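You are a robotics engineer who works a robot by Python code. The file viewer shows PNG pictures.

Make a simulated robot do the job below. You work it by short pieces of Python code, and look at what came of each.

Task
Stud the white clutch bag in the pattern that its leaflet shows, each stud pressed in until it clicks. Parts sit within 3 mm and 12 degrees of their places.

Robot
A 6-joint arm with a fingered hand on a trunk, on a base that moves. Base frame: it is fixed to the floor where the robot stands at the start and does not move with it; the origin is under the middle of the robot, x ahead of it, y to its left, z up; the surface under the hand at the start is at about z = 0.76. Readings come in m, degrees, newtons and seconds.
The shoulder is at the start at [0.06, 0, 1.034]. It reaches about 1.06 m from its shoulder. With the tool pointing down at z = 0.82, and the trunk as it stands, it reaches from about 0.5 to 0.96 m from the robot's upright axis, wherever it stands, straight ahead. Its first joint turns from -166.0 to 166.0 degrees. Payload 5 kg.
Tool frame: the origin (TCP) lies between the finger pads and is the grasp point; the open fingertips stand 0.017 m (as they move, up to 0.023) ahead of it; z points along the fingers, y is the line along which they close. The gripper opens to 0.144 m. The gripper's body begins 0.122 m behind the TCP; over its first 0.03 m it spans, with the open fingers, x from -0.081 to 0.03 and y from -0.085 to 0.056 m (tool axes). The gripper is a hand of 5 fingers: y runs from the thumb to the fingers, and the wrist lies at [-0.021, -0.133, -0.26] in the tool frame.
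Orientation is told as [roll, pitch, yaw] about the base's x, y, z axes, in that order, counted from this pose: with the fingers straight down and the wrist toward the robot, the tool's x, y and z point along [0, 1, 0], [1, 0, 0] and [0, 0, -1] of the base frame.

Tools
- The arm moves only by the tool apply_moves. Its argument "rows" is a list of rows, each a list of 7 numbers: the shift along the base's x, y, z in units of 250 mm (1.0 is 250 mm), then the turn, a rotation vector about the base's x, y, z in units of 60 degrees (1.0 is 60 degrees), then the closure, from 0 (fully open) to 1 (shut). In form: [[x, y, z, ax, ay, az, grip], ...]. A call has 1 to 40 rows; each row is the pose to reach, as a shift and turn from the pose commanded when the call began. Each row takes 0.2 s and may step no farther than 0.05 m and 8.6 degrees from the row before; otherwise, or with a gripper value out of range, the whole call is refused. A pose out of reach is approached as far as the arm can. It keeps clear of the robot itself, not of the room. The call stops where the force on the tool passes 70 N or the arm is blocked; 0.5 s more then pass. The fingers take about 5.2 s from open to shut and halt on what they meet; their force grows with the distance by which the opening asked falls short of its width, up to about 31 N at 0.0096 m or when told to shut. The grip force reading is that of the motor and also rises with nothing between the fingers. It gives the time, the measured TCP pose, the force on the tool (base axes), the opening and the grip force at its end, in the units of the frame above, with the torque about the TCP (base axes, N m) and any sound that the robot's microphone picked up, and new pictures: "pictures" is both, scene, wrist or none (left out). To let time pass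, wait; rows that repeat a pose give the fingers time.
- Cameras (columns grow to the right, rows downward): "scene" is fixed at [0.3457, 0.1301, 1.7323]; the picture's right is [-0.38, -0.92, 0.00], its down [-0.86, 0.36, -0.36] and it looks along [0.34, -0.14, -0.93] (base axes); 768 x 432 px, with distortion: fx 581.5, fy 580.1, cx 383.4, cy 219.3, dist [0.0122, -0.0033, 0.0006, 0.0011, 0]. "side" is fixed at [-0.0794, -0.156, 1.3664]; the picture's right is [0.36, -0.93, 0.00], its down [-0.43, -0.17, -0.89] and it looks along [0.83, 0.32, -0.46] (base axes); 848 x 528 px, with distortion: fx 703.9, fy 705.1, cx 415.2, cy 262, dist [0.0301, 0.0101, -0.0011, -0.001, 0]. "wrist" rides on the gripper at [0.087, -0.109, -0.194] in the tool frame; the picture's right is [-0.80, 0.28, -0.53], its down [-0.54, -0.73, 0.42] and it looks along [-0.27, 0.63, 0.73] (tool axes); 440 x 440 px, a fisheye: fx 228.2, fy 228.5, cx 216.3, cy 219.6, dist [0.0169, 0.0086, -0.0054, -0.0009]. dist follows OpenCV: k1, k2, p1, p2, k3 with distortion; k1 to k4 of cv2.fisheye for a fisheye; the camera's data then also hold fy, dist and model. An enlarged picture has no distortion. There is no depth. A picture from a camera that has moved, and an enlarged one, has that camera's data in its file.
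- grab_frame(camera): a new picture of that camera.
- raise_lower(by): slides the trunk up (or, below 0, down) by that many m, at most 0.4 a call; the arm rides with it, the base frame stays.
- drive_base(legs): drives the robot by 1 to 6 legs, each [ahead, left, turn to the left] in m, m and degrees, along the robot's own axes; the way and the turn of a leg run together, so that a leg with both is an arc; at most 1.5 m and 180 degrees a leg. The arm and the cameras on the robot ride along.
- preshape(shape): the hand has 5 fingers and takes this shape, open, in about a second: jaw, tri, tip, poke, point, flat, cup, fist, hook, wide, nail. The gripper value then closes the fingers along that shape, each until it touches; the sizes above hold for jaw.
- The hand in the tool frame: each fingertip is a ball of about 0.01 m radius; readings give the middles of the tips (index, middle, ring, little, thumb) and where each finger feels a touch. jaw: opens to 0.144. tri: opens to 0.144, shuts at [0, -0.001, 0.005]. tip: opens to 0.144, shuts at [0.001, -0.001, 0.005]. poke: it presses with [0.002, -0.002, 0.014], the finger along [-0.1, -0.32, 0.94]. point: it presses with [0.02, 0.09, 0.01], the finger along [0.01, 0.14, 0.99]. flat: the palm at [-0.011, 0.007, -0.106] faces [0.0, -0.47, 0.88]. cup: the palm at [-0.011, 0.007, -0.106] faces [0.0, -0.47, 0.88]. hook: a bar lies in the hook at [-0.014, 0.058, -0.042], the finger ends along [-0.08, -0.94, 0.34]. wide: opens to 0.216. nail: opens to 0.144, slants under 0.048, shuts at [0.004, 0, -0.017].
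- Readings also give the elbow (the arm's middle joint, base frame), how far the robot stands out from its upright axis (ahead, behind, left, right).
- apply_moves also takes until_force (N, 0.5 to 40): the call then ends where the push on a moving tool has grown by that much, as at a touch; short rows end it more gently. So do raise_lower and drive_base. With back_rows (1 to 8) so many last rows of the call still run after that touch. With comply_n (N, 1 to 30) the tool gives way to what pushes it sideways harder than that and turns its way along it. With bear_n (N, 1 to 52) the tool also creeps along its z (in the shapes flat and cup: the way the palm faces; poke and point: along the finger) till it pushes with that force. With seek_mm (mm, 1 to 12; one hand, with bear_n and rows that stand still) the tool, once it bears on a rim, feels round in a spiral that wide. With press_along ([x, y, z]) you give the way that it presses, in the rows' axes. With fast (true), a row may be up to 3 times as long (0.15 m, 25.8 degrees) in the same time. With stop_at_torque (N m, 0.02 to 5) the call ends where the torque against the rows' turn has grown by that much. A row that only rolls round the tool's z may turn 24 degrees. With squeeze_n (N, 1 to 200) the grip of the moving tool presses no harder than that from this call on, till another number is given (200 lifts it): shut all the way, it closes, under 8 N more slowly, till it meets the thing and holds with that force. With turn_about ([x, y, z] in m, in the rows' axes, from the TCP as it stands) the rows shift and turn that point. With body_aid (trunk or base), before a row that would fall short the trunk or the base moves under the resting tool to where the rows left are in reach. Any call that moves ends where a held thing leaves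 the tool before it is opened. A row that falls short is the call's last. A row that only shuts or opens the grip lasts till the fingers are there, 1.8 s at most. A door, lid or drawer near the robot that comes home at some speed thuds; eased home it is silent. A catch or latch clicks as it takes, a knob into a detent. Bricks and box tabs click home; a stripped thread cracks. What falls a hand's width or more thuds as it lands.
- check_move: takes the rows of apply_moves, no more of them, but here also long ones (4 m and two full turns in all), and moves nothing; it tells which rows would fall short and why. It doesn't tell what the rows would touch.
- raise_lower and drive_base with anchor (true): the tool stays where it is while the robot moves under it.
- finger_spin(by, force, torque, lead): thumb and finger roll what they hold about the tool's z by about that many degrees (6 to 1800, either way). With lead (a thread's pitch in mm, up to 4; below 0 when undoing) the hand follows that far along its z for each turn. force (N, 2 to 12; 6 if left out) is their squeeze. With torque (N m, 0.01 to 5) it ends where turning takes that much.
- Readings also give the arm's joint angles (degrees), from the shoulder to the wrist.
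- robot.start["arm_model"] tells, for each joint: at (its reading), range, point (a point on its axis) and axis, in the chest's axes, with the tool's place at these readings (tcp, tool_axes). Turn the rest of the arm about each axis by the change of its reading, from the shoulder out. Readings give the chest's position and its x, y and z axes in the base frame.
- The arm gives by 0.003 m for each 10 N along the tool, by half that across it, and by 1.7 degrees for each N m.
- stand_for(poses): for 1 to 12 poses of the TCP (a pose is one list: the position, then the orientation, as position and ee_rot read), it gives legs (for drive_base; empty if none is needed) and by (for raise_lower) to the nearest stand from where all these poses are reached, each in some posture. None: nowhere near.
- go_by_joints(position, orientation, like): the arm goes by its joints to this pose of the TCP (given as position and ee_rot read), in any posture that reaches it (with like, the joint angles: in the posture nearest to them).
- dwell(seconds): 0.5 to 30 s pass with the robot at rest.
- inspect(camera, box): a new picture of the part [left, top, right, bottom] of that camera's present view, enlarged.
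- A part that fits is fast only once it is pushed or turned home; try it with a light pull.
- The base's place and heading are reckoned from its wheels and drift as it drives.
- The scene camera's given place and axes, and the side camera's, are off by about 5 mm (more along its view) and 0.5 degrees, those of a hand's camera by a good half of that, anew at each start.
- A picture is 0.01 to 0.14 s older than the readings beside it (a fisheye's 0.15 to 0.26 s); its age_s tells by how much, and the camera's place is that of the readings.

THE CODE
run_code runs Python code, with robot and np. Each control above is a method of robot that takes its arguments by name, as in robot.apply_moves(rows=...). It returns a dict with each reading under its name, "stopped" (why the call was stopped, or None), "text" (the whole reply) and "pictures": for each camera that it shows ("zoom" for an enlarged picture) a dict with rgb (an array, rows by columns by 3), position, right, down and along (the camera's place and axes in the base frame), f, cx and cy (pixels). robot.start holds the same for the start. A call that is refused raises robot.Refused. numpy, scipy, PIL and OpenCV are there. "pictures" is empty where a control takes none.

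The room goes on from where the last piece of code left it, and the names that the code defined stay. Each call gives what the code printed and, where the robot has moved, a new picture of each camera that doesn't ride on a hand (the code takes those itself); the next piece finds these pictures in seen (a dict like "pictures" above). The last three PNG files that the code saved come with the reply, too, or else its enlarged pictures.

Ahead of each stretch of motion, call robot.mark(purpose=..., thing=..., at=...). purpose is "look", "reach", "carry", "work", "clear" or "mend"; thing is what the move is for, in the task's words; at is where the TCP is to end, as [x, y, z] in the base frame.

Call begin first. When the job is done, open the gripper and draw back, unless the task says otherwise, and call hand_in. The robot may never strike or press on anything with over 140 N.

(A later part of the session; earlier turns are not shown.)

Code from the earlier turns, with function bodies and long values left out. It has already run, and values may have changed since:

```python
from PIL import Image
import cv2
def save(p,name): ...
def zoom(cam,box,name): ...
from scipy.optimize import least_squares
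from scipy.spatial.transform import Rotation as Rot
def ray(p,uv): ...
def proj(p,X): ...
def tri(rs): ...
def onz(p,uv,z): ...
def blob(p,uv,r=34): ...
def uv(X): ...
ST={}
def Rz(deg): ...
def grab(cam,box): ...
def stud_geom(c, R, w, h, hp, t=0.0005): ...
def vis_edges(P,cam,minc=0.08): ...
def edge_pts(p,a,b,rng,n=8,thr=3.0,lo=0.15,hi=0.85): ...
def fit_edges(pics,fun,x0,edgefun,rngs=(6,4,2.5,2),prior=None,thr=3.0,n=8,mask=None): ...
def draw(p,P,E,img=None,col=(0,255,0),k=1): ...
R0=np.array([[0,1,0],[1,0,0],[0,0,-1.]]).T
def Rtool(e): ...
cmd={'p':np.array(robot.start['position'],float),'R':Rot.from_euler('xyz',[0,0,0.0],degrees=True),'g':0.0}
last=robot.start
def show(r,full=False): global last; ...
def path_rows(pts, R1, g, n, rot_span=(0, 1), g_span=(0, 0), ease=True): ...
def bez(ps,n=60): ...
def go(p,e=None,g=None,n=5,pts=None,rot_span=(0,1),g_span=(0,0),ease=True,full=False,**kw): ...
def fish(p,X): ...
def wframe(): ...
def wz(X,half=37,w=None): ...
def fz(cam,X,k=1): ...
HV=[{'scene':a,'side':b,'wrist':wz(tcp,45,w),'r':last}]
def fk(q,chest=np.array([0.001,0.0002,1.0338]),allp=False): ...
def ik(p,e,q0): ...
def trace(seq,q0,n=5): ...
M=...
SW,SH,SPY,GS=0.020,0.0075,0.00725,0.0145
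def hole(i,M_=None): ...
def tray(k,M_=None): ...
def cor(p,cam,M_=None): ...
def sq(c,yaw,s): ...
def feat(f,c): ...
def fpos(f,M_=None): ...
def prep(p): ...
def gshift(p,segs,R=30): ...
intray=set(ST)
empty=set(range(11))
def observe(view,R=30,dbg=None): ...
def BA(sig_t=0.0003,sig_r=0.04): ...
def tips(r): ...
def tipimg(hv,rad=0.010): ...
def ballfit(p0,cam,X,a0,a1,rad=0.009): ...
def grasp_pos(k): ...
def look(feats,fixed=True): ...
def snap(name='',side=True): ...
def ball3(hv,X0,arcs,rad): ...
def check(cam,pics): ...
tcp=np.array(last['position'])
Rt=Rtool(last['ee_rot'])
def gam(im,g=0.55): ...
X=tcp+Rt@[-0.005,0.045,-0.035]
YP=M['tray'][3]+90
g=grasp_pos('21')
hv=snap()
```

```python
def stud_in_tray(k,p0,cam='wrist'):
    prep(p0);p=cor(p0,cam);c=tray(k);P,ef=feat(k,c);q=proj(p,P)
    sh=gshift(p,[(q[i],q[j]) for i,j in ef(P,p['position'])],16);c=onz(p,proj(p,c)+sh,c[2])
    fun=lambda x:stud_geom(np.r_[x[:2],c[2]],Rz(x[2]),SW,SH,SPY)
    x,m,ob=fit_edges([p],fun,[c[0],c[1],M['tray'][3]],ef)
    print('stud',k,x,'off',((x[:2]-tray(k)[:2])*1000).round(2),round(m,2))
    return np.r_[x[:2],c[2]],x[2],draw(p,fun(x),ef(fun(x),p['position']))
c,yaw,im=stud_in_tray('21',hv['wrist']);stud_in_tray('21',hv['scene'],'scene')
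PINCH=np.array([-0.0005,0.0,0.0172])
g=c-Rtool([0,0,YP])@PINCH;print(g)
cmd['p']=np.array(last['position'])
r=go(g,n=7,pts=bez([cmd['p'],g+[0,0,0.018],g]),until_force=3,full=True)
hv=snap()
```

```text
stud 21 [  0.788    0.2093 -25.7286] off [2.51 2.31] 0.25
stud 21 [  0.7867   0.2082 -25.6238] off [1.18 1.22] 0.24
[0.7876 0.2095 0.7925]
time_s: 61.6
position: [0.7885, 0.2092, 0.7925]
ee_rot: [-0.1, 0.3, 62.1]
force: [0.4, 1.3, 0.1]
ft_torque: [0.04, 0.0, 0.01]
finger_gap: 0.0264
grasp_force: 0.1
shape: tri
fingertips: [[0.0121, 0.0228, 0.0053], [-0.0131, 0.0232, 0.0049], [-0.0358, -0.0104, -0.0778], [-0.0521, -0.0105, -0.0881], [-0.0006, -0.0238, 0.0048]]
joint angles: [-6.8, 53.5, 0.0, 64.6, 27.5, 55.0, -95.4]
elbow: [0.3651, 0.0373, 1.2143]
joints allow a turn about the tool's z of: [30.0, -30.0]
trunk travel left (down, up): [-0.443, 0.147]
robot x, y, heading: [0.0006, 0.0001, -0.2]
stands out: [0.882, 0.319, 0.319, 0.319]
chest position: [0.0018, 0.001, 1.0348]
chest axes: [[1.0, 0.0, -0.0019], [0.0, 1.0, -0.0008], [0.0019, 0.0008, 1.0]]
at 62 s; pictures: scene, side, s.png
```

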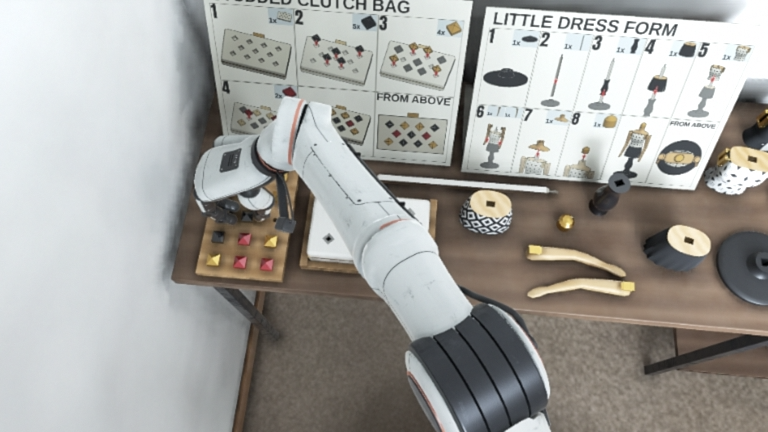

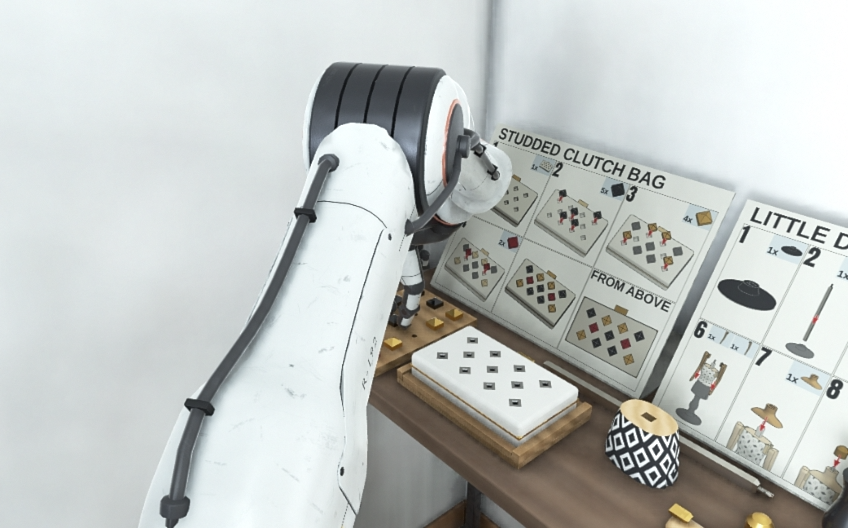

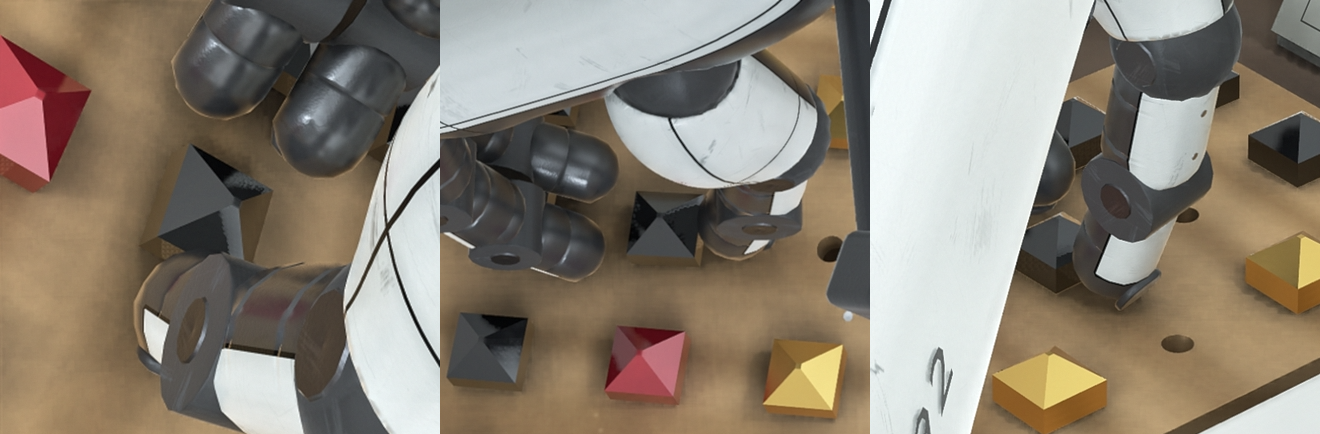

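```python
def toolpose_from_cam(p):
    A=np.array([p['right'],p['down'],p['along']]).T
    R=A@CAMR.T;u,_,vt=np.linalg.svd(R);R=u@vt
    return p['position']-R@CAMP,R
# nominal mount from readings
As=[];Ps=[]
for h in HV:
    p=h['wrist'];R=Rtool(h['r']['ee_rot']);As.append(R.T@np.array([p['right'],p['down'],p['along']]).T);Ps.append(R.T@(p['position']-h['r']['position']))
u,_,vt=np.linalg.svd(np.mean(As,0));CAMR=u@vt;CAMP=np.mean(Ps,0);print(CAMP,np.std(Ps,0))
def moved(p,d,c):
    # picture p, with the hand shifted by d[:3] and turned by d[3:] about c
    R=Rot.from_rotvec(d[3:]).as_matrix();q=dict(p)
    q.update(position=c+R@(p['position']-c)+d[:3],right=R@p['right'],down=R@p['down'],along=R@p['along']);return q
HANDPOLY=np.array([(200,250),(205,228),(270,155),(305,150),(440,260),(440,400),(340,330),(240,335),(186,315),(186,278),(215,268)],np.int32)
def localize(maxf=7,R=22,extra=()):
    w=wframe();tp,tR=toolpose_from_cam(w);fs=[]
    for f in sorted(empty)+sorted(intray-set(loose)):
        q=fish(w,fpos(f))
        if cv2.pointPolygonTest(HANDPOLY,(float(q[0]),float(q[1])),True)<-6 and np.linalg.norm(q-[216,220])<175: fs.append(f)
    fs.sort(key=lambda f:np.linalg.norm(fpos(f)-tp))
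    pics=[];cen=[]
    for f in fs:
        q=fish(w,fpos(f))
        if any(np.abs(q-c).max()<20 for c in cen): continue
        cen.append(q);pics.append(wz(fpos(f),37,w))
        if len(pics)>=maxf: break
    v={'cam':'wrist','pics':pics,'r':last};obs=[];d=np.zeros(6)
    for it,RR in enumerate((R,4)):
        obs=[]
        for p0 in pics:
            prep(p0);pc=cor(p0,'wrist');p=moved(pc,d,tp)
            for f in fs:
                c=fpos(f);P,ef=feat(f,c);q=proj(p,P)
                if not((q.min(0)>8).all() and (q.max(0)<432).all()): continue
                E=ef(P,p['position']);sh=gshift(p,[(q[i],q[j]) for i,j in E],RR);c=onz(p,proj(p,c)+sh,c[2])
                try: x,m,ob=fit_edges([p],lambda x:feat(f,np.r_[x,c[2]])[0],c[:2],ef,rngs=(3,))
                except Exception: continue
                n=sum(len(o[3]) for o in ob)/(8*len(E))
                if m<0.7 and n>(0.85 if isinstance(f,int) else 0.6): obs.append((p0,pc,f,proj(p,np.r_[x,c[2]]),m))
        def res(d): return np.concatenate([(proj(moved(pc,d,tp),fpos(f))-q)/0.3 for _,pc,f,q,_ in obs]+[d[:3]/0.0012,np.degrees(d[3:])/0.2])
        s=least_squares(res,d,loss='soft_l1',x_scale='jac');s=least_squares(res,s.x,loss='cauchy',f_scale=2,x_scale='jac');d=s.x
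    sd_=np.sqrt(np.diag(np.linalg.inv(s.jac.T@s.jac)))
    v['obs']=[({k:x for k,x in p0.items() if k not in('rgb','sm')},f,q,m) for p0,_,f,q,m in obs];del v['pics']
    L={'p':tp+d[:3],'R':Rot.from_rotvec(d[3:]).as_matrix()@tR,'d':d,'c':tp,'w':w,'view':v}
    L['e']=Rot.from_matrix(L['R']@R0.T).as_euler('xyz',degrees=True)
    print('true pose',L['p'],L['e'].round(2),'minus reading mm',(d[:3]*1000).round(2),'sd',(sd_[:3]*1000).round(2),'n',len(obs),len(set(o[2] for o in obs)),'med px',(np.median(np.abs(s.fun[:-6]))*0.3).round(2))
    LOC.append(L);return L
LOC=[];loose=['21','20']
import time
t0=time.time();L=localize();print(time.time()-t0)
def lz(L,X,half=37):
    p0=wz(X,half,L['w']);prep(p0);return moved(cor(p0,'wrist'),L['d'],L['c'])
def stud_flat(p,c,yaw,R=16):
    ef=lambda P,cam:vis_edges(P,cam,0.15)
    fun=lambda x:stud_geom(np.r_[x[:2],c[2]],Rz(x[2]),SW,SH,SPY)
    P=fun(np.r_[c[:2],yaw]);q=proj(p,P)
    sh=gshift(p,[(q[i],q[j]) for i,j in ef(P,p['position'])],R);c1=onz(p,proj(p,c)+sh,c[2])
    x,m,ob=fit_edges([p],fun,[c1[0],c1[1],yaw],ef)
    print('stud',x,'off mm',((x[:2]-c[:2])*1000).round(2),'res',round(m,2))
    return np.r_[x[:2],c[2]],x[2],draw(p,fun(x),ef(fun(x),p['position']))
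c,yaw,im=stud_flat(lz(L,tray('21')),tray('21'),M['tray'][3]);print('in tool mm',(c-L['p'])@L['R']*1000)
Image.fromarray(im).save('w.png')
```

```text
[ 0.0872 -0.1097 -0.1937] [0.0007 0.0008 0.0004]
true pose [0.7877 0.2091 0.7922] [-0.11  0.26 62.24] minus reading mm [-0.18 -0.52  0.15] sd [0.07 0.07 0.22] n 6 6 med px 0.1
7.036720275878906
stud [  0.7867   0.2082 -25.6436] off mm [1.19 1.26] res 0.24
in tool mm [ 0.5217 -1.1646 16.9478]
at 62 s; pictures: w.png
```

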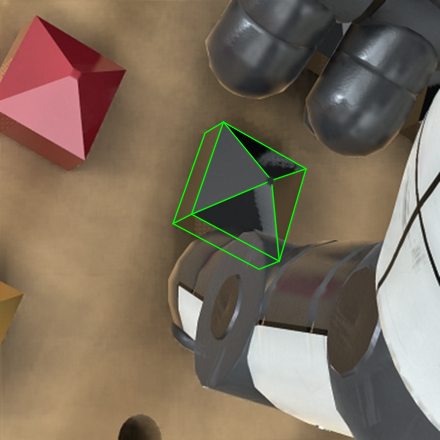

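```python
cmd['p']=L['p'].copy()
r=go(cmd['p']+L['R']@[0.001,-0.0005,0],g=1.0,n=7,squeeze_n=8,g_span=(0.2,0),full=True)
hv=snap()
```

```text
time_s: 64.3
position: [0.7869, 0.2081, 0.794]
ee_rot: [-0.3, 0.2, 62.0]
force: [0.6, 0.0, 3.7]
ft_torque: [-0.01, 0.02, -0.05]
finger_gap: 0.0093
grasp_force: 5.0
shape: tri
fingertips: [[0.0129, 0.0105, 0.0067], [-0.0138, 0.0118, 0.0053], [-0.0354, -0.0083, -0.0875], [-0.0522, -0.0101, -0.0964], [-0.0002, -0.0176, 0.0035]]
touch: [[0.012, 0.0055, 0.0125], [-0.0077, 0.0082, 0.0131], -, -, [0.0002, -0.0131, 0.0113]]
joint angles: [-6.8, 53.2, 0.0, 65.0, 27.5, 54.9, -95.4]
elbow: [0.3626, 0.0357, 1.2144]
joints allow a turn about the tool's z of: [30.0, -30.0]
trunk travel left (down, up): [-0.443, 0.147]
robot x, y, heading: [0.0006, 0.0001, -0.2]
stands out: [0.881, 0.319, 0.319, 0.319]
chest position: [0.0015, 0.001, 1.0348]
chest axes: [[1.0, 0.0, -0.0016], [0.0, 1.0, -0.0007], [0.0016, 0.0007, 1.0]]
at 64 s; pictures: scene, side, s.png
```

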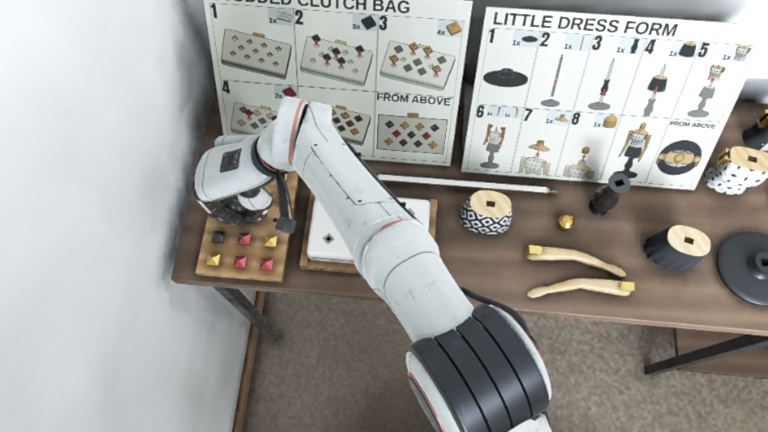

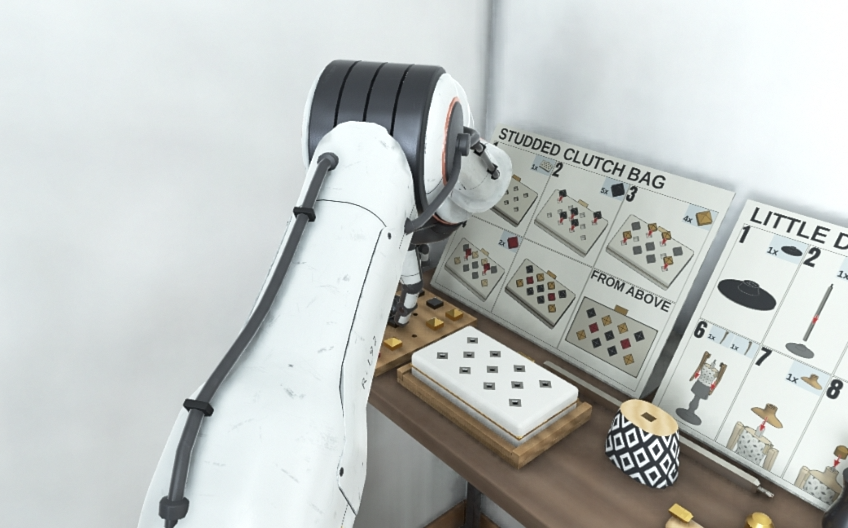

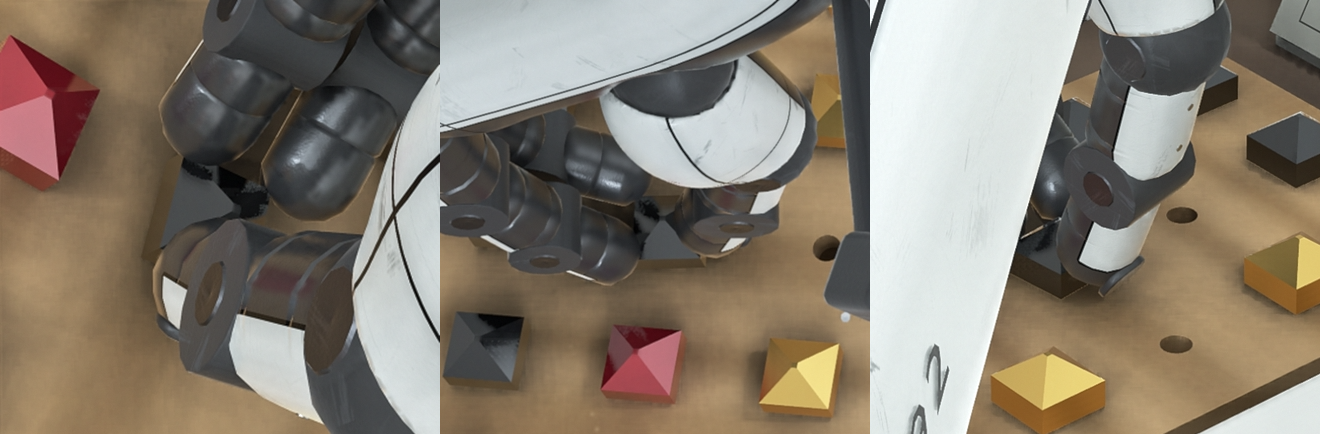

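```python
robot.mark(purpose='carry',thing='black stud',at=list(map(float,hole(0)+[0,0,0.02])))
r=go(cmd['p']+[0,0,0.005],n=2,full=True)
hv=snap()
```

```text
time_s: 65.2
position: [0.7861, 0.2084, 0.7965]
ee_rot: [-0.2, 0.2, 62.3]
force: [0.3, 0.1, 0.9]
ft_torque: [0.01, -0.02, -0.02]
finger_gap: 0.0075
grasp_force: 5.2
shape: tri
fingertips: [[0.0112, 0.0079, 0.0041], [-0.0128, 0.0114, 0.0051], [-0.0354, -0.0083, -0.0875], [-0.0522, -0.0101, -0.0964], [0.0, -0.014, 0.0034]]
touch: [-, [-0.0071, 0.0058, 0.0143], -, -, [0.0002, -0.009, 0.011]]
joint angles: [-6.9, 52.8, 0.0, 65.1, 27.3, 55.1, -95.2]
elbow: [0.3637, 0.0351, 1.2163]
joints allow a turn about the tool's z of: [30.0, -30.0]
trunk travel left (down, up): [-0.443, 0.147]
robot x, y, heading: [0.0006, 0.0001, -0.2]
stands out: [0.88, 0.319, 0.319, 0.319]
chest position: [0.0017, 0.001, 1.0348]
chest axes: [[1.0, 0.0, -0.0018], [0.0, 1.0, -0.0008], [0.0018, 0.0008, 1.0]]
at 65 s; pictures: scene, side, s.png
```

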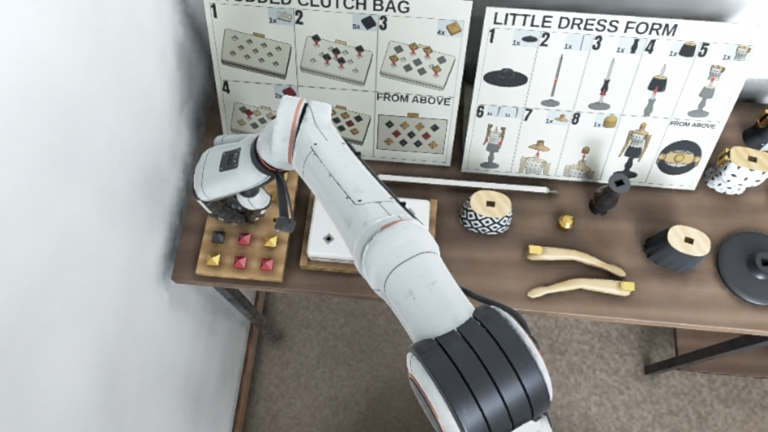

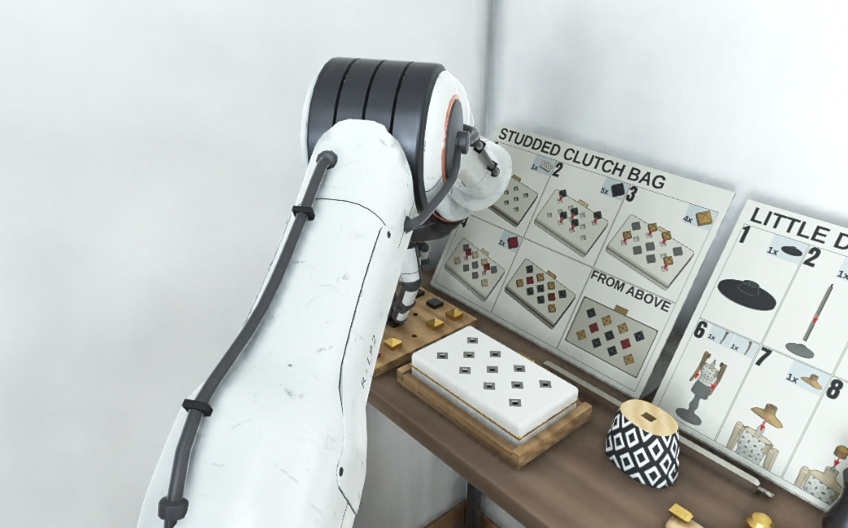

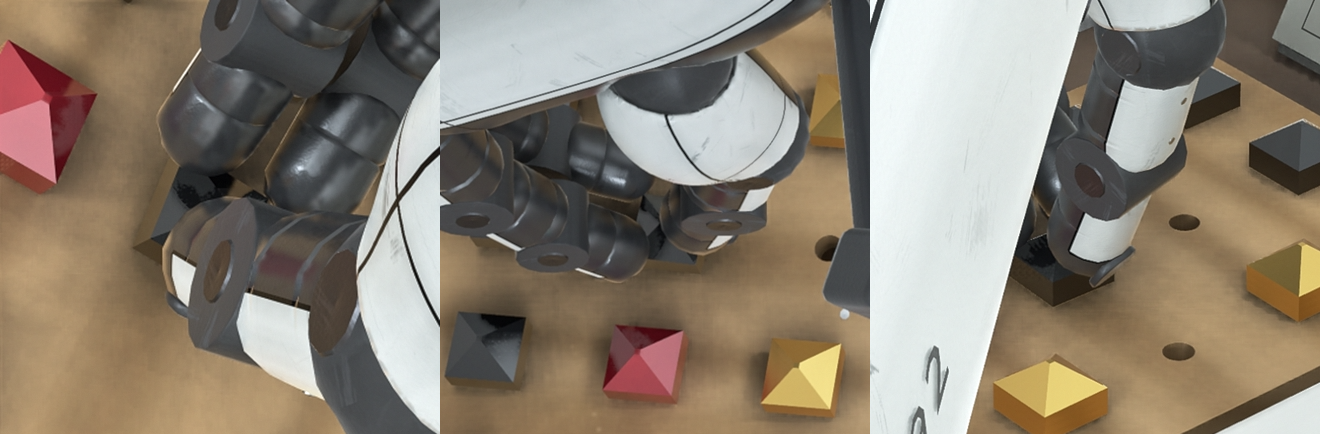

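```python
robot.mark(purpose='mend',thing='black stud',at=[0.7865,0.208,0.831])
r=go([0.7865,0.208,0.831],g=0.75,n=4,squeeze_n=200)
show(robot.preshape(shape='nail'));cmd['g']=0
robot.mark(purpose='reach',thing='black stud',at=[0.7865,0.208,0.779])
r=go([0.7865,0.208,0.818],g=0.79,n=18,full=True)
hv=snap()
tcp=np.array(last['position'])
Image.fromarray(gam(wz(tcp+Rtool(last['ee_rot'])@[0,0.0,-0.02],55)['rgb'],0.7)).save('w.png')
Image.fromarray(gam(fz('side',tcp+[0,0,0.015],0.6)['rgb'],0.7)).save('b.png')
```

```text
t 66.5 p [0.7871, 0.2069, 0.8308] rot [-0.3, 0.2, 62.1] F [0.1, 0.5, 0.3] gap 0.0349 gf 0.0 tips [0.0118, 0.028, 0.0046] [-0.0005, -0.0294, 0.0042] | cmd [0.7865 0.208  0.831 ] ["joints allow a turn about the tool's z of: [30.0, -30.0]"]
t 67.4 p [0.7872, 0.2068, 0.8308] rot [-0.3, 0.2, 62.1] F [-0.3, 0.8, 1.5] gap 0.1331 gf 0.1 tips [0.0012, 0.0762, 0.0053] [-0.0002, -0.0813, 0.003] | cmd [0.7865 0.208  0.831 ] []
time_s: 73.2
position: [0.7846, 0.2086, 0.8183]
ee_rot: [-0.2, 0.2, 62.1]
force: [0.4, 1.4, 0.0]
ft_torque: [-0.02, -0.01, 0.01]
finger_gap: 0.0282
grasp_force: 0.0
shape: nail
fingertips: [[0.0025, 0.0259, -0.0166], [-0.012, -0.0059, -0.0672], [-0.0348, -0.0105, -0.0781], [-0.0514, -0.0121, -0.0878], [0.0029, -0.027, -0.0171]]
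joint angles: [-6.8, 51.1, 0.0, 64.9, 25.7, 56.9, -94.2]
elbow: [0.3622, 0.0373, 1.2267]
joints allow a turn about the tool's z of: [30.0, -30.0]
trunk travel left (down, up): [-0.443, 0.147]
robot x, y, heading: [0.0006, 0.0001, -0.2]
stands out: [0.88, 0.319, 0.319, 0.319]
chest position: [0.0018, 0.001, 1.0348]
chest axes: [[1.0, 0.0, -0.0018], [0.0, 1.0, -0.0008], [0.0018, 0.0008, 1.0]]
at 73 s; pictures: scene, side, s.png, w.png, b.png
```

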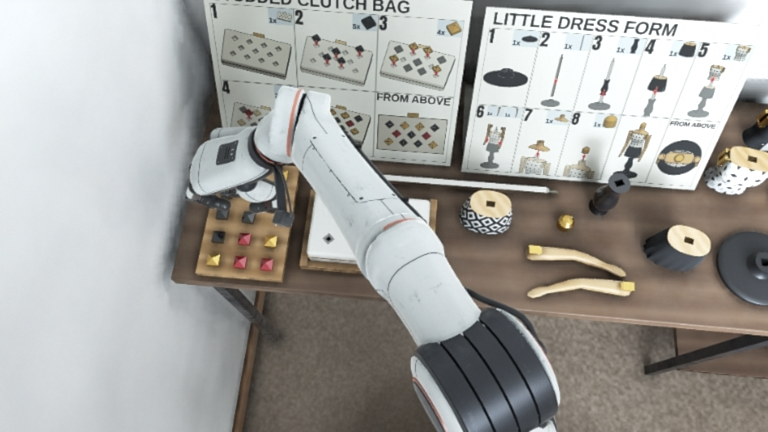

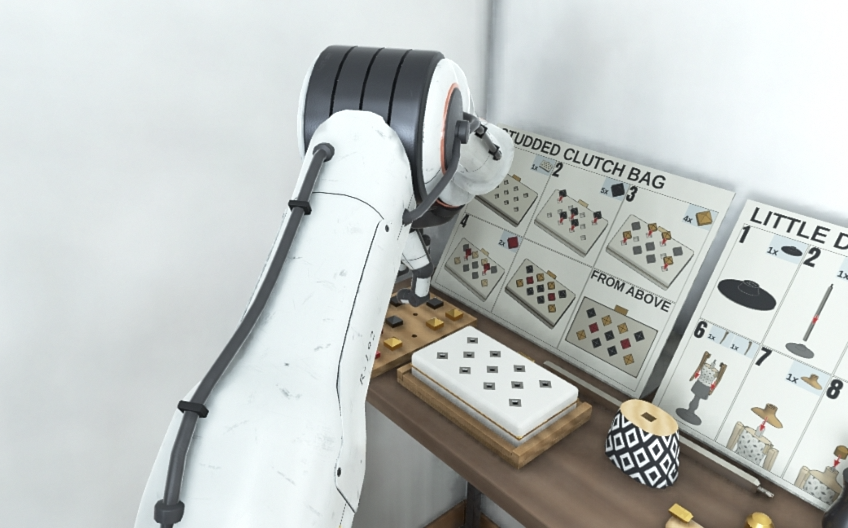

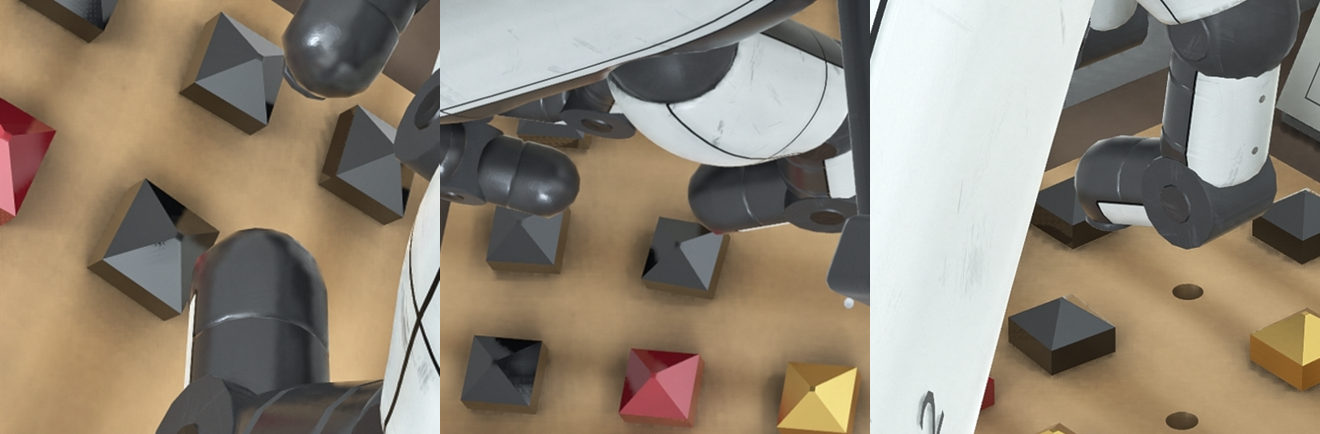

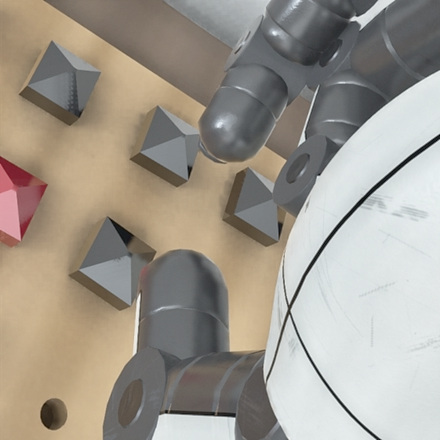

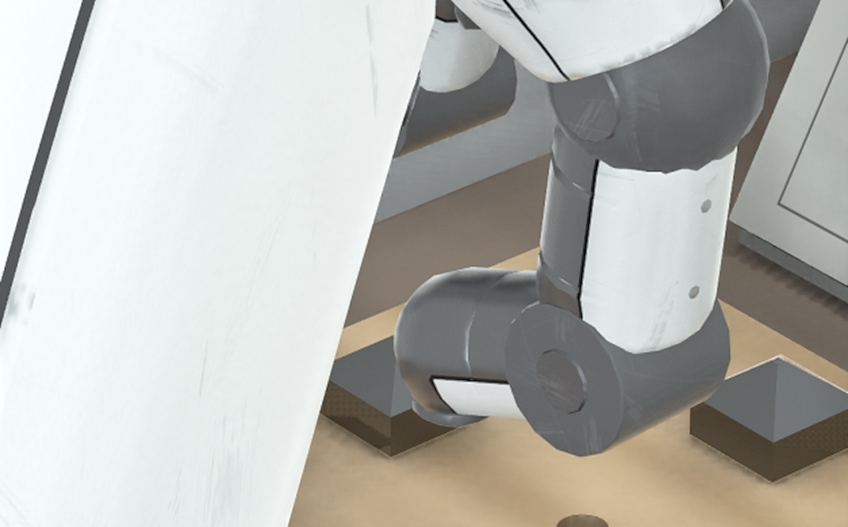

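```python
L=localize()
tcp=L['p']
G={'w':lz(L,tcp+L['R']@[0,0.05,-0.035],37),'s':cor(fz('scene',tcp+[0,0,0.03],1.0),'scene'),'w2':lz(L,tcp+L['R']@[0.005,-0.04,-0.022],37),'d':cor(fz('side',tcp+[0,0,0.015],0.6),'side')}
Image.fromarray(gam(cv2.resize(np.hstack([G['w']['rgb'],G['w2']['rgb']]),None,fx=2,fy=2,interpolation=cv2.INTER_CUBIC),0.6)).save('w.png')
Image.fromarray(gam(cv2.resize(G['s']['rgb'],None,fx=2,fy=2,interpolation=cv2.INTER_CUBIC),0.6)).save('a.png')
G['wall']=cor(grab('scene',[200,330,328,402]),'scene');Image.fromarray(gam(G['wall']['rgb'],0.7)).save('b.png')
```

```text
true pose [0.786  0.2079 0.8182] [-0.17  0.31 62.19] minus reading mm [-0.56 -0.33  0.23] sd [0.11 0.08 0.25] n 6 6 med px 0.05
at 73 s; pictures: w.png, a.png, b.png
```

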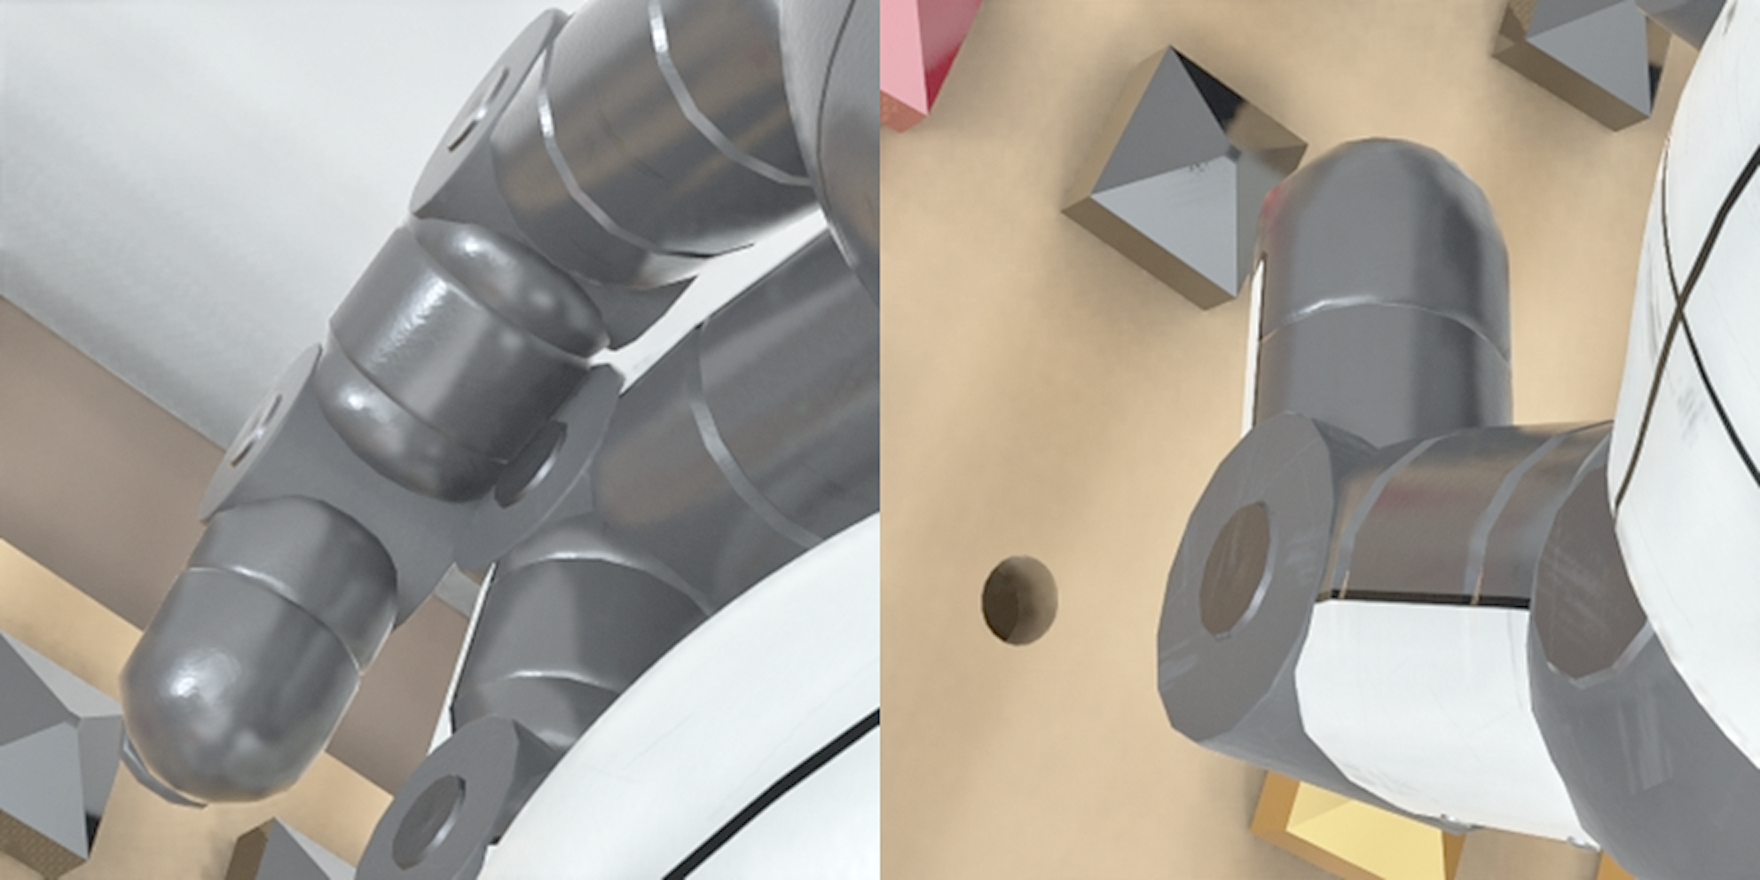

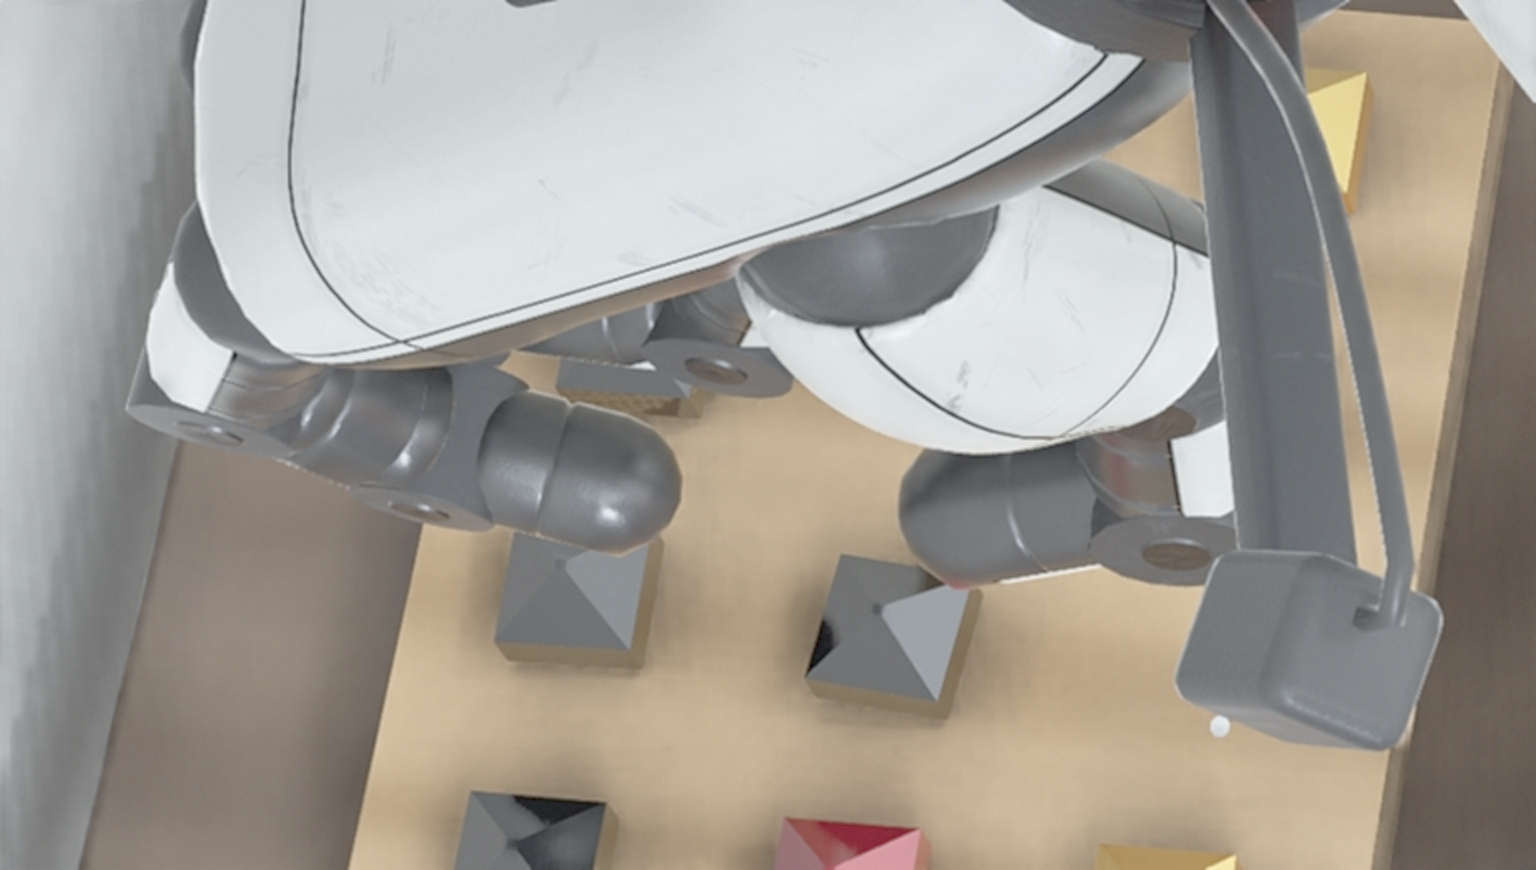

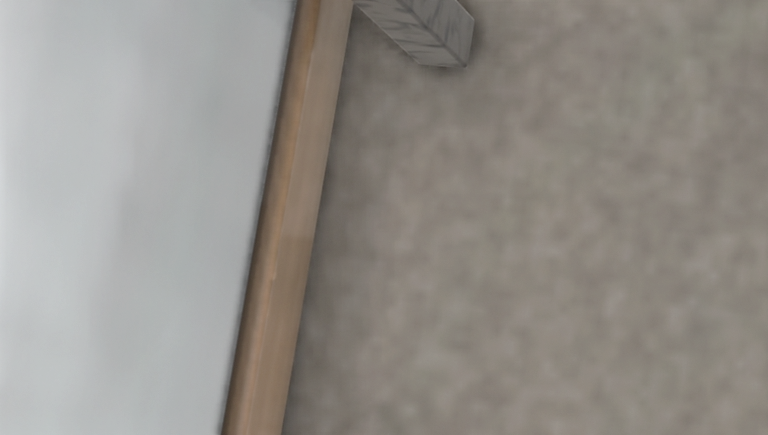

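```python
def T_(X): return ((X-L['p'])@L['R']*1000).round(1)
h=lambda q:(np.array(q)+0.5)/2-0.5
for n,k,a,b in [('idx ball','w',(232,697),(610,484)),('idx DIP','w',(255,430),(418,509)),('idx PIP','w',(476,108),(210,433)),('th IP','w2',(1236-880,569),(1177,553)),('th ball','w2',(1383-880,265),(980,508)),('mid DIP','w',(428,822),(716,371))]:
    X,e=tri([ray(G[k],h(a)),ray(G['s'],h(b))]);print(n,T_(X),np.array(e)*1000)
X,e=tri([ray(G['w2'],h((1236-880,569))),ray(G['d'],(562,381))]);print(T_(X),e)
X,e=tri([ray(G['w2'],h((1383-880,265))),ray(G['d'],(467,343))]);print(T_(X),e)
U=Rz(M['tray'][3])@[0,-1,0];V=Rz(M['tray'][3])@[1,0,0];O=hole(5)*[1,1,0]
a=onz(G['wall'],(317,220),0);print(uv(a))
o,d=ray(G['wall'],(284,220));t=((a-o)@U)/(d@U);b=o+t*d;print(uv(b));print(uv(onz(G['wall'],(257,220),b[2])))
print('table edge',uv(onz(G['s'],h((160,530)),0.76)),uv(tray('10')))
```

```text
idx ball [  3.5  26.  -17.8] [0.1642 0.1642]
idx DIP [ 11.8  50.  -22.7] [0.137 0.137]
idx PIP [ 15.5  68.4 -54. ] [0.122 0.122]
th IP [  9.8 -56.1 -25.2] [0.1168 0.1168]
th ball [  4.1 -27.  -21.4] [0.0902 0.0902]
mid DIP [ -3.4   5.5 -45. ] [0.0198 0.0198]
[ 10.9 -57.5 -28.8] [np.float64(0.0007411342220819203), np.float64(0.0007411342220818891)]
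[  2.1 -25.7 -18.1] [np.float64(0.0006435914479137269), np.float64(0.0006435914479136929)]
[-0.3442 -0.1599  0.    ]
[-0.3442 -0.1684  0.066 ]
[-0.3567 -0.1695  0.066 ]
table edge [-0.3335  0.0232  0.76  ] [-0.2609  0.0522  0.7753]
at 73 s; pictures: none, as the robot has not moved
```

```python
STUD={k:[tray(k),M['tray'][3]] for k in ST}
for k,y0 in (('21',-35),('20',-27.6)):
    c,yaw,im=stud_flat(lz(L,tray(k)),tray(k),y0);STUD[k]=[c,yaw]
    prep(G['s']);stud_flat(G['s'],tray(k),y0)
gx,gy=np.meshgrid(np.linspace(-.01,.01,21),np.linspace(-.01,.01,21))
SURF=np.c_[gx.ravel(),gy.ravel(),SH+np.minimum(SPY,(0.01-np.maximum(abs(gx),abs(gy)).ravel())*SPY/0.0095)]
def caps(gap):
    bt=np.array([0.0028,-(gap/2+0.0122),-0.0173]);bi=np.array([0.003,gap/2+0.0118,-0.0168])
    return {'thumb':(bt,bt+[-0.004,-0.028,-0.0115],0.011,0.0118),'index':(bi,bi+[-0.001,0.022,-0.0085],0.0092,0.0100)}
def clearance(p,R,gap,others):
    P=np.vstack([SURF@Rz(y).T+c for c,y in others]);P=(P-p)@R;out={}
    for n,(a,b,r1,r2) in caps(gap).items():
        t=np.clip((P-a)@(b-a)/((b-a)@(b-a)),0,1);d=np.linalg.norm(P-a-t[:,None]*(b-a),axis=1)-r1
        out[n]=round(float(min(d.min(),(np.linalg.norm(P-b,axis=1)-r2).min()))*1000,1)
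    return out
PINCH=np.array([0.003,0.0,-0.0048])
for k in ('21','30'):
  for yaw in (42,47,50,54,62.4,72,77,82):
    R=Rtool([0,0,yaw]);p=STUD[k][0]-R@PINCH
    print(k,yaw,[clearance(p,R,gap,[STUD[j] for j in intray if j!=k]) for gap in (0.028,0.022,0.016)])
```

```text
stud [  0.7843   0.2077 -33.0409] off mm [-1.25  0.72] res 0.24
stud [  0.7843   0.2077 -33.0922] off mm [-1.17  0.76] res 0.25
stud [  0.8087   0.2483 -26.2744] off mm [1.91 0.55] res 0.24
stud [  0.8088   0.2483 -26.575 ] off mm [1.97 0.54] res 0.24
21 42 [{'thumb': 10.5, 'index': -0.1}, {'thumb': 11.4, 'index': 0.9}, {'thumb': 12.4, 'index': 2.0}]
21 47 [{'thumb': 13.3, 'index': -1.3}, {'thumb': 14.1, 'index': -0.3}, {'thumb': 15.0, 'index': 0.3}]
21 50 [{'thumb': 15.0, 'index': -2.0}, {'thumb': 15.8, 'index': -1.0}, {'thumb': 16.6, 'index': -0.6}]
21 54 [{'thumb': 17.2, 'index': -3.0}, {'thumb': 17.9, 'index': -2.6}, {'thumb': 18.7, 'index': -1.7}]
21 62.4 [{'thumb': 21.5, 'index': -3.9}, {'thumb': 21.8, 'index': -3.6}, {'thumb': 21.8, 'index': -2.4}]
21 72 [{'thumb': 14.3, 'index': -1.6}, {'thumb': 14.7, 'index': -0.6}, {'thumb': 15.1, 'index': -0.1}]
21 77 [{'thumb': 11.0, 'index': -0.5}, {'thumb': 11.5, 'index': 0.5}, {'thumb': 12.1, 'index': 1.5}]
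21 82 [{'thumb': 8.2, 'index': 0.8}, {'thumb': 8.8, 'index': 1.7}, {'thumb': 9.4, 'index': 2.5}]
30 42 [{'thumb': -2.1, 'index': 18.7}, {'thumb': -1.2, 'index': 18.4}, {'thumb': -0.3, 'index': 18.4}]
30 47 [{'thumb': -3.3, 'index': 20.9}, {'thumb': -2.4, 'index': 20.4}, {'thumb': -1.5, 'index': 20.2}]
30 50 [{'thumb': -4.0, 'index': 22.2}, {'thumb': -3.1, 'index': 21.5}, {'thumb': -2.2, 'index': 21.2}]
30 54 [{'thumb': -5.0, 'index': 23.9}, {'thumb': -4.1, 'index': 23.1}, {'thumb': -3.1, 'index': 22.6}]
30 62.4 [{'thumb': -5.4, 'index': 26.8}, {'thumb': -4.2, 'index': 25.6}, {'thumb': -3.0, 'index': 24.6}]
30 72 [{'thumb': -3.4, 'index': 22.8}, {'thumb': -2.2, 'index': 22.0}, {'thumb': -1.0, 'index': 21.4}]
30 77 [{'thumb': -2.3, 'index': 20.7}, {'thumb': -1.1, 'index': 20.0}, {'thumb': 0.1, 'index': 19.7}]
30 82 [{'thumb': -1.3, 'index': 18.5}, {'thumb': -0.2, 'index': 18.1}, {'thumb': 1.0, 'index': 18.0}]
at 73 s; pictures: 192_zoom.png, 193_zoom.png
```

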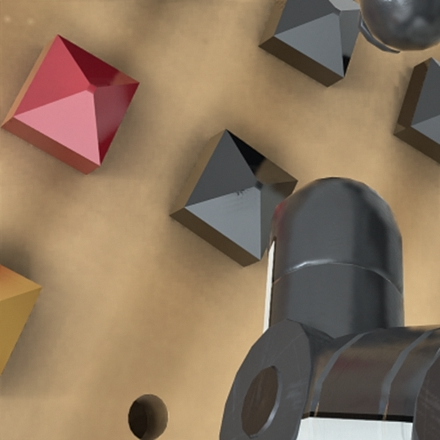

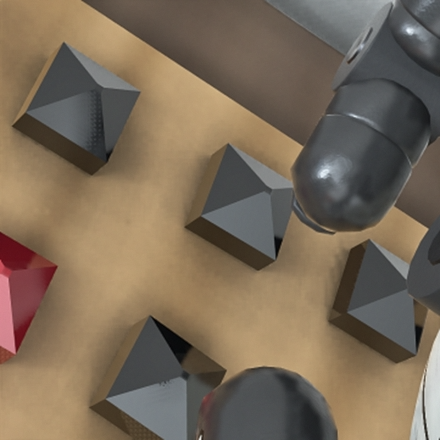

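```python
def setcmd(L): cmd['p']=L['p'].copy();cmd['R']=Rot.from_euler('xyz',L['e'],degrees=True)
setcmd(L)
g=grasp_pos('10')
robot.mark(purpose='reach',thing='black stud',at=list(map(float,g)))
hvp=g+[0,0,0.016]
r=go(hvp,[0,0,YP],n=6,pts=bez([cmd['p'],hvp+[0,0,0.03],hvp]))
r=go(g-[0,0,0.003],n=8,until_force=3,full=True)
L=localize();hv=snap()
c,yaw,im=stud_flat(lz(L,tray('10')),tray('10'),M['tray'][3]);print('in tool mm',T_(c))
```

```text
t 74.9 p [0.8476, 0.2266, 0.7863] rot [0.0, 0.0, 62.7] F [0.0, -0.2, 0.0] gap 0.0282 gf 0.1 tips [0.0025, 0.0259, -0.0166] [0.0029, -0.027, -0.0171] | cmd [0.8467 0.2269 0.7865] ["joints allow a turn about the tool's z of: [40.0, 0.0]"]
time_s: 76.7
position: [0.8471, 0.2274, 0.7677]
ee_rot: [-0.2, -0.3, 62.6]
force: [0.3, 1.0, 1.9]
ft_torque: [0.03, 0.01, 0.03]
finger_gap: 0.0289
grasp_force: 0.1
shape: nail
fingertips: [[0.0041, 0.0253, -0.0161], [-0.012, -0.0059, -0.0672], [-0.0348, -0.0105, -0.0781], [-0.0514, -0.0121, -0.0878], [0.0029, -0.027, -0.0171]]
touch: [[0.0091, 0.0198, -0.006], -, -, -, [-0.002, -0.0181, -0.0067]]
joint angles: [-7.5, 70.4, 0.0, 37.1, 19.6, 64.6, -89.8]
elbow: [0.4048, 0.0468, 1.1174]
joints allow a turn about the tool's z of: [40.0, 0.0]
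trunk travel left (down, up): [-0.443, 0.147]
robot x, y, heading: [0.0006, 0.0001, -0.2]
stands out: [0.941, 0.319, 0.319, 0.319]
chest position: [0.0019, 0.0011, 1.0349]
chest axes: [[1.0, 0.0, -0.0019], [0.0, 1.0, -0.0008], [0.0019, 0.0008, 1.0]]
true pose [0.8475 0.2272 0.7684] [-0.01 -0.07 62.73] minus reading mm [ 0.15 -0.86 -0.37] sd [0.03 0.04 0.16] n 7 7 med px 0.11
stud [  0.844    0.2283 -27.5004] off mm [0.02 0.07] res 0.24
in tool mm [ 3.6 -0.5 -6.8]
at 77 s; pictures: scene, side, s.png
```

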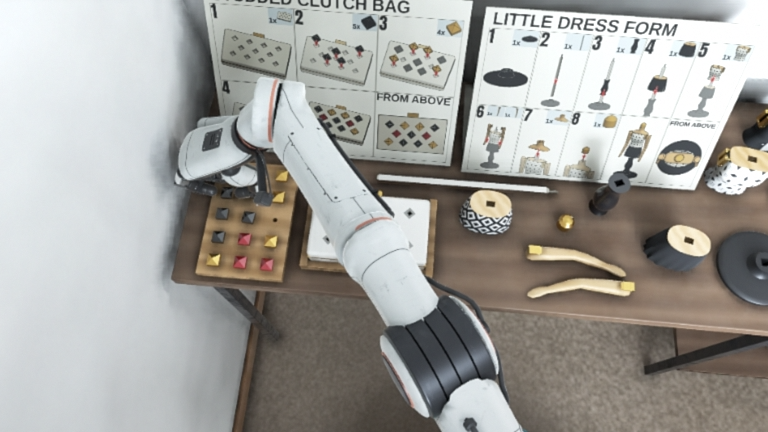

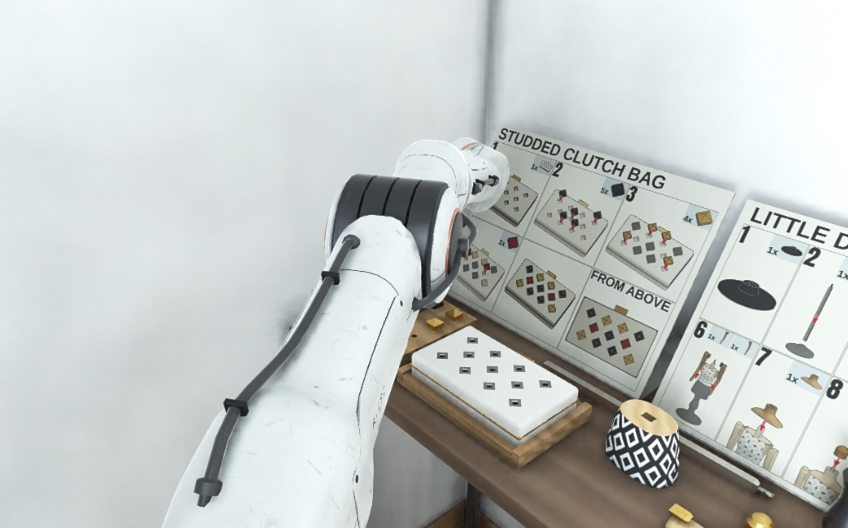

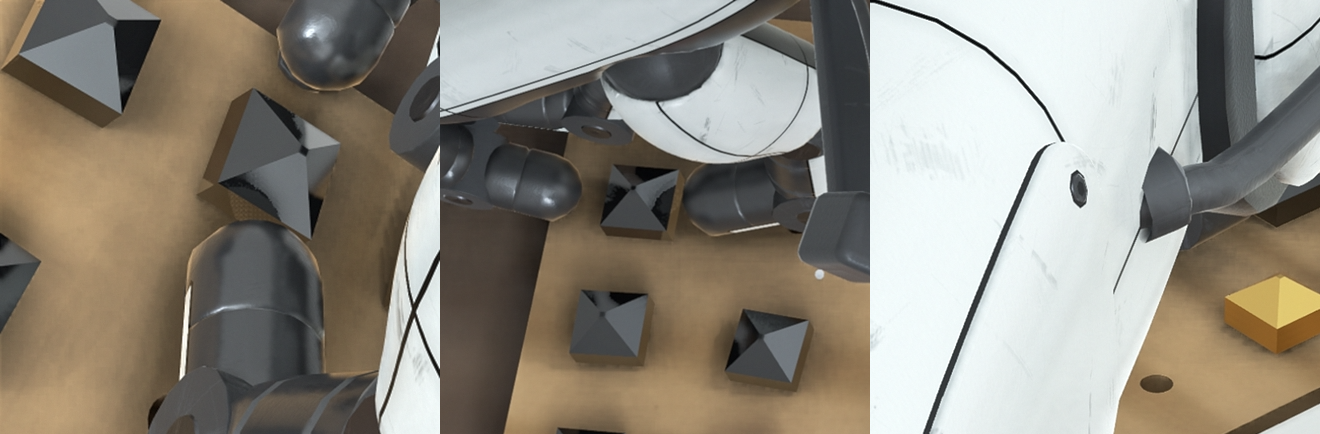

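```python
setcmd(L)
r=go(cmd['p'],g=1.0,n=1,squeeze_n=5,full=True)
hv=snap()
```

```text
time_s: 78.2
position: [0.848, 0.2265, 0.7678]
ee_rot: [0.0, -0.2, 62.7]
force: [0.2, 0.3, 2.1]
mean force: [0.1, 0.18, 2.26]
ft_torque: [-0.02, 0.05, -0.01]
finger_gap: 0.016
grasp_force: 5.1
shape: nail
fingertips: [[0.0041, 0.0156, -0.0173], [-0.0127, -0.0064, -0.0773], [-0.0347, -0.0103, -0.0854], [-0.0516, -0.0101, -0.0949], [0.0031, -0.0207, -0.0185]]
touch: [[0.0046, 0.0094, -0.0134], -, -, -, [0.0027, -0.0109, -0.0149]]
joint angles: [-7.5, 70.5, 0.0, 37.1, 19.6, 64.6, -89.8]
elbow: [0.4048, 0.0468, 1.1174]
joints allow a turn about the tool's z of: [40.0, 0.0]
trunk travel left (down, up): [-0.443, 0.147]
robot x, y, heading: [0.0006, 0.0001, -0.2]
stands out: [0.941, 0.319, 0.319, 0.319]
chest position: [0.0019, 0.0011, 1.0348]
chest axes: [[1.0, 0.0, -0.0019], [0.0, 1.0, -0.0008], [0.0019, 0.0008, 1.0]]
at 78 s; pictures: scene, side, s.png
```

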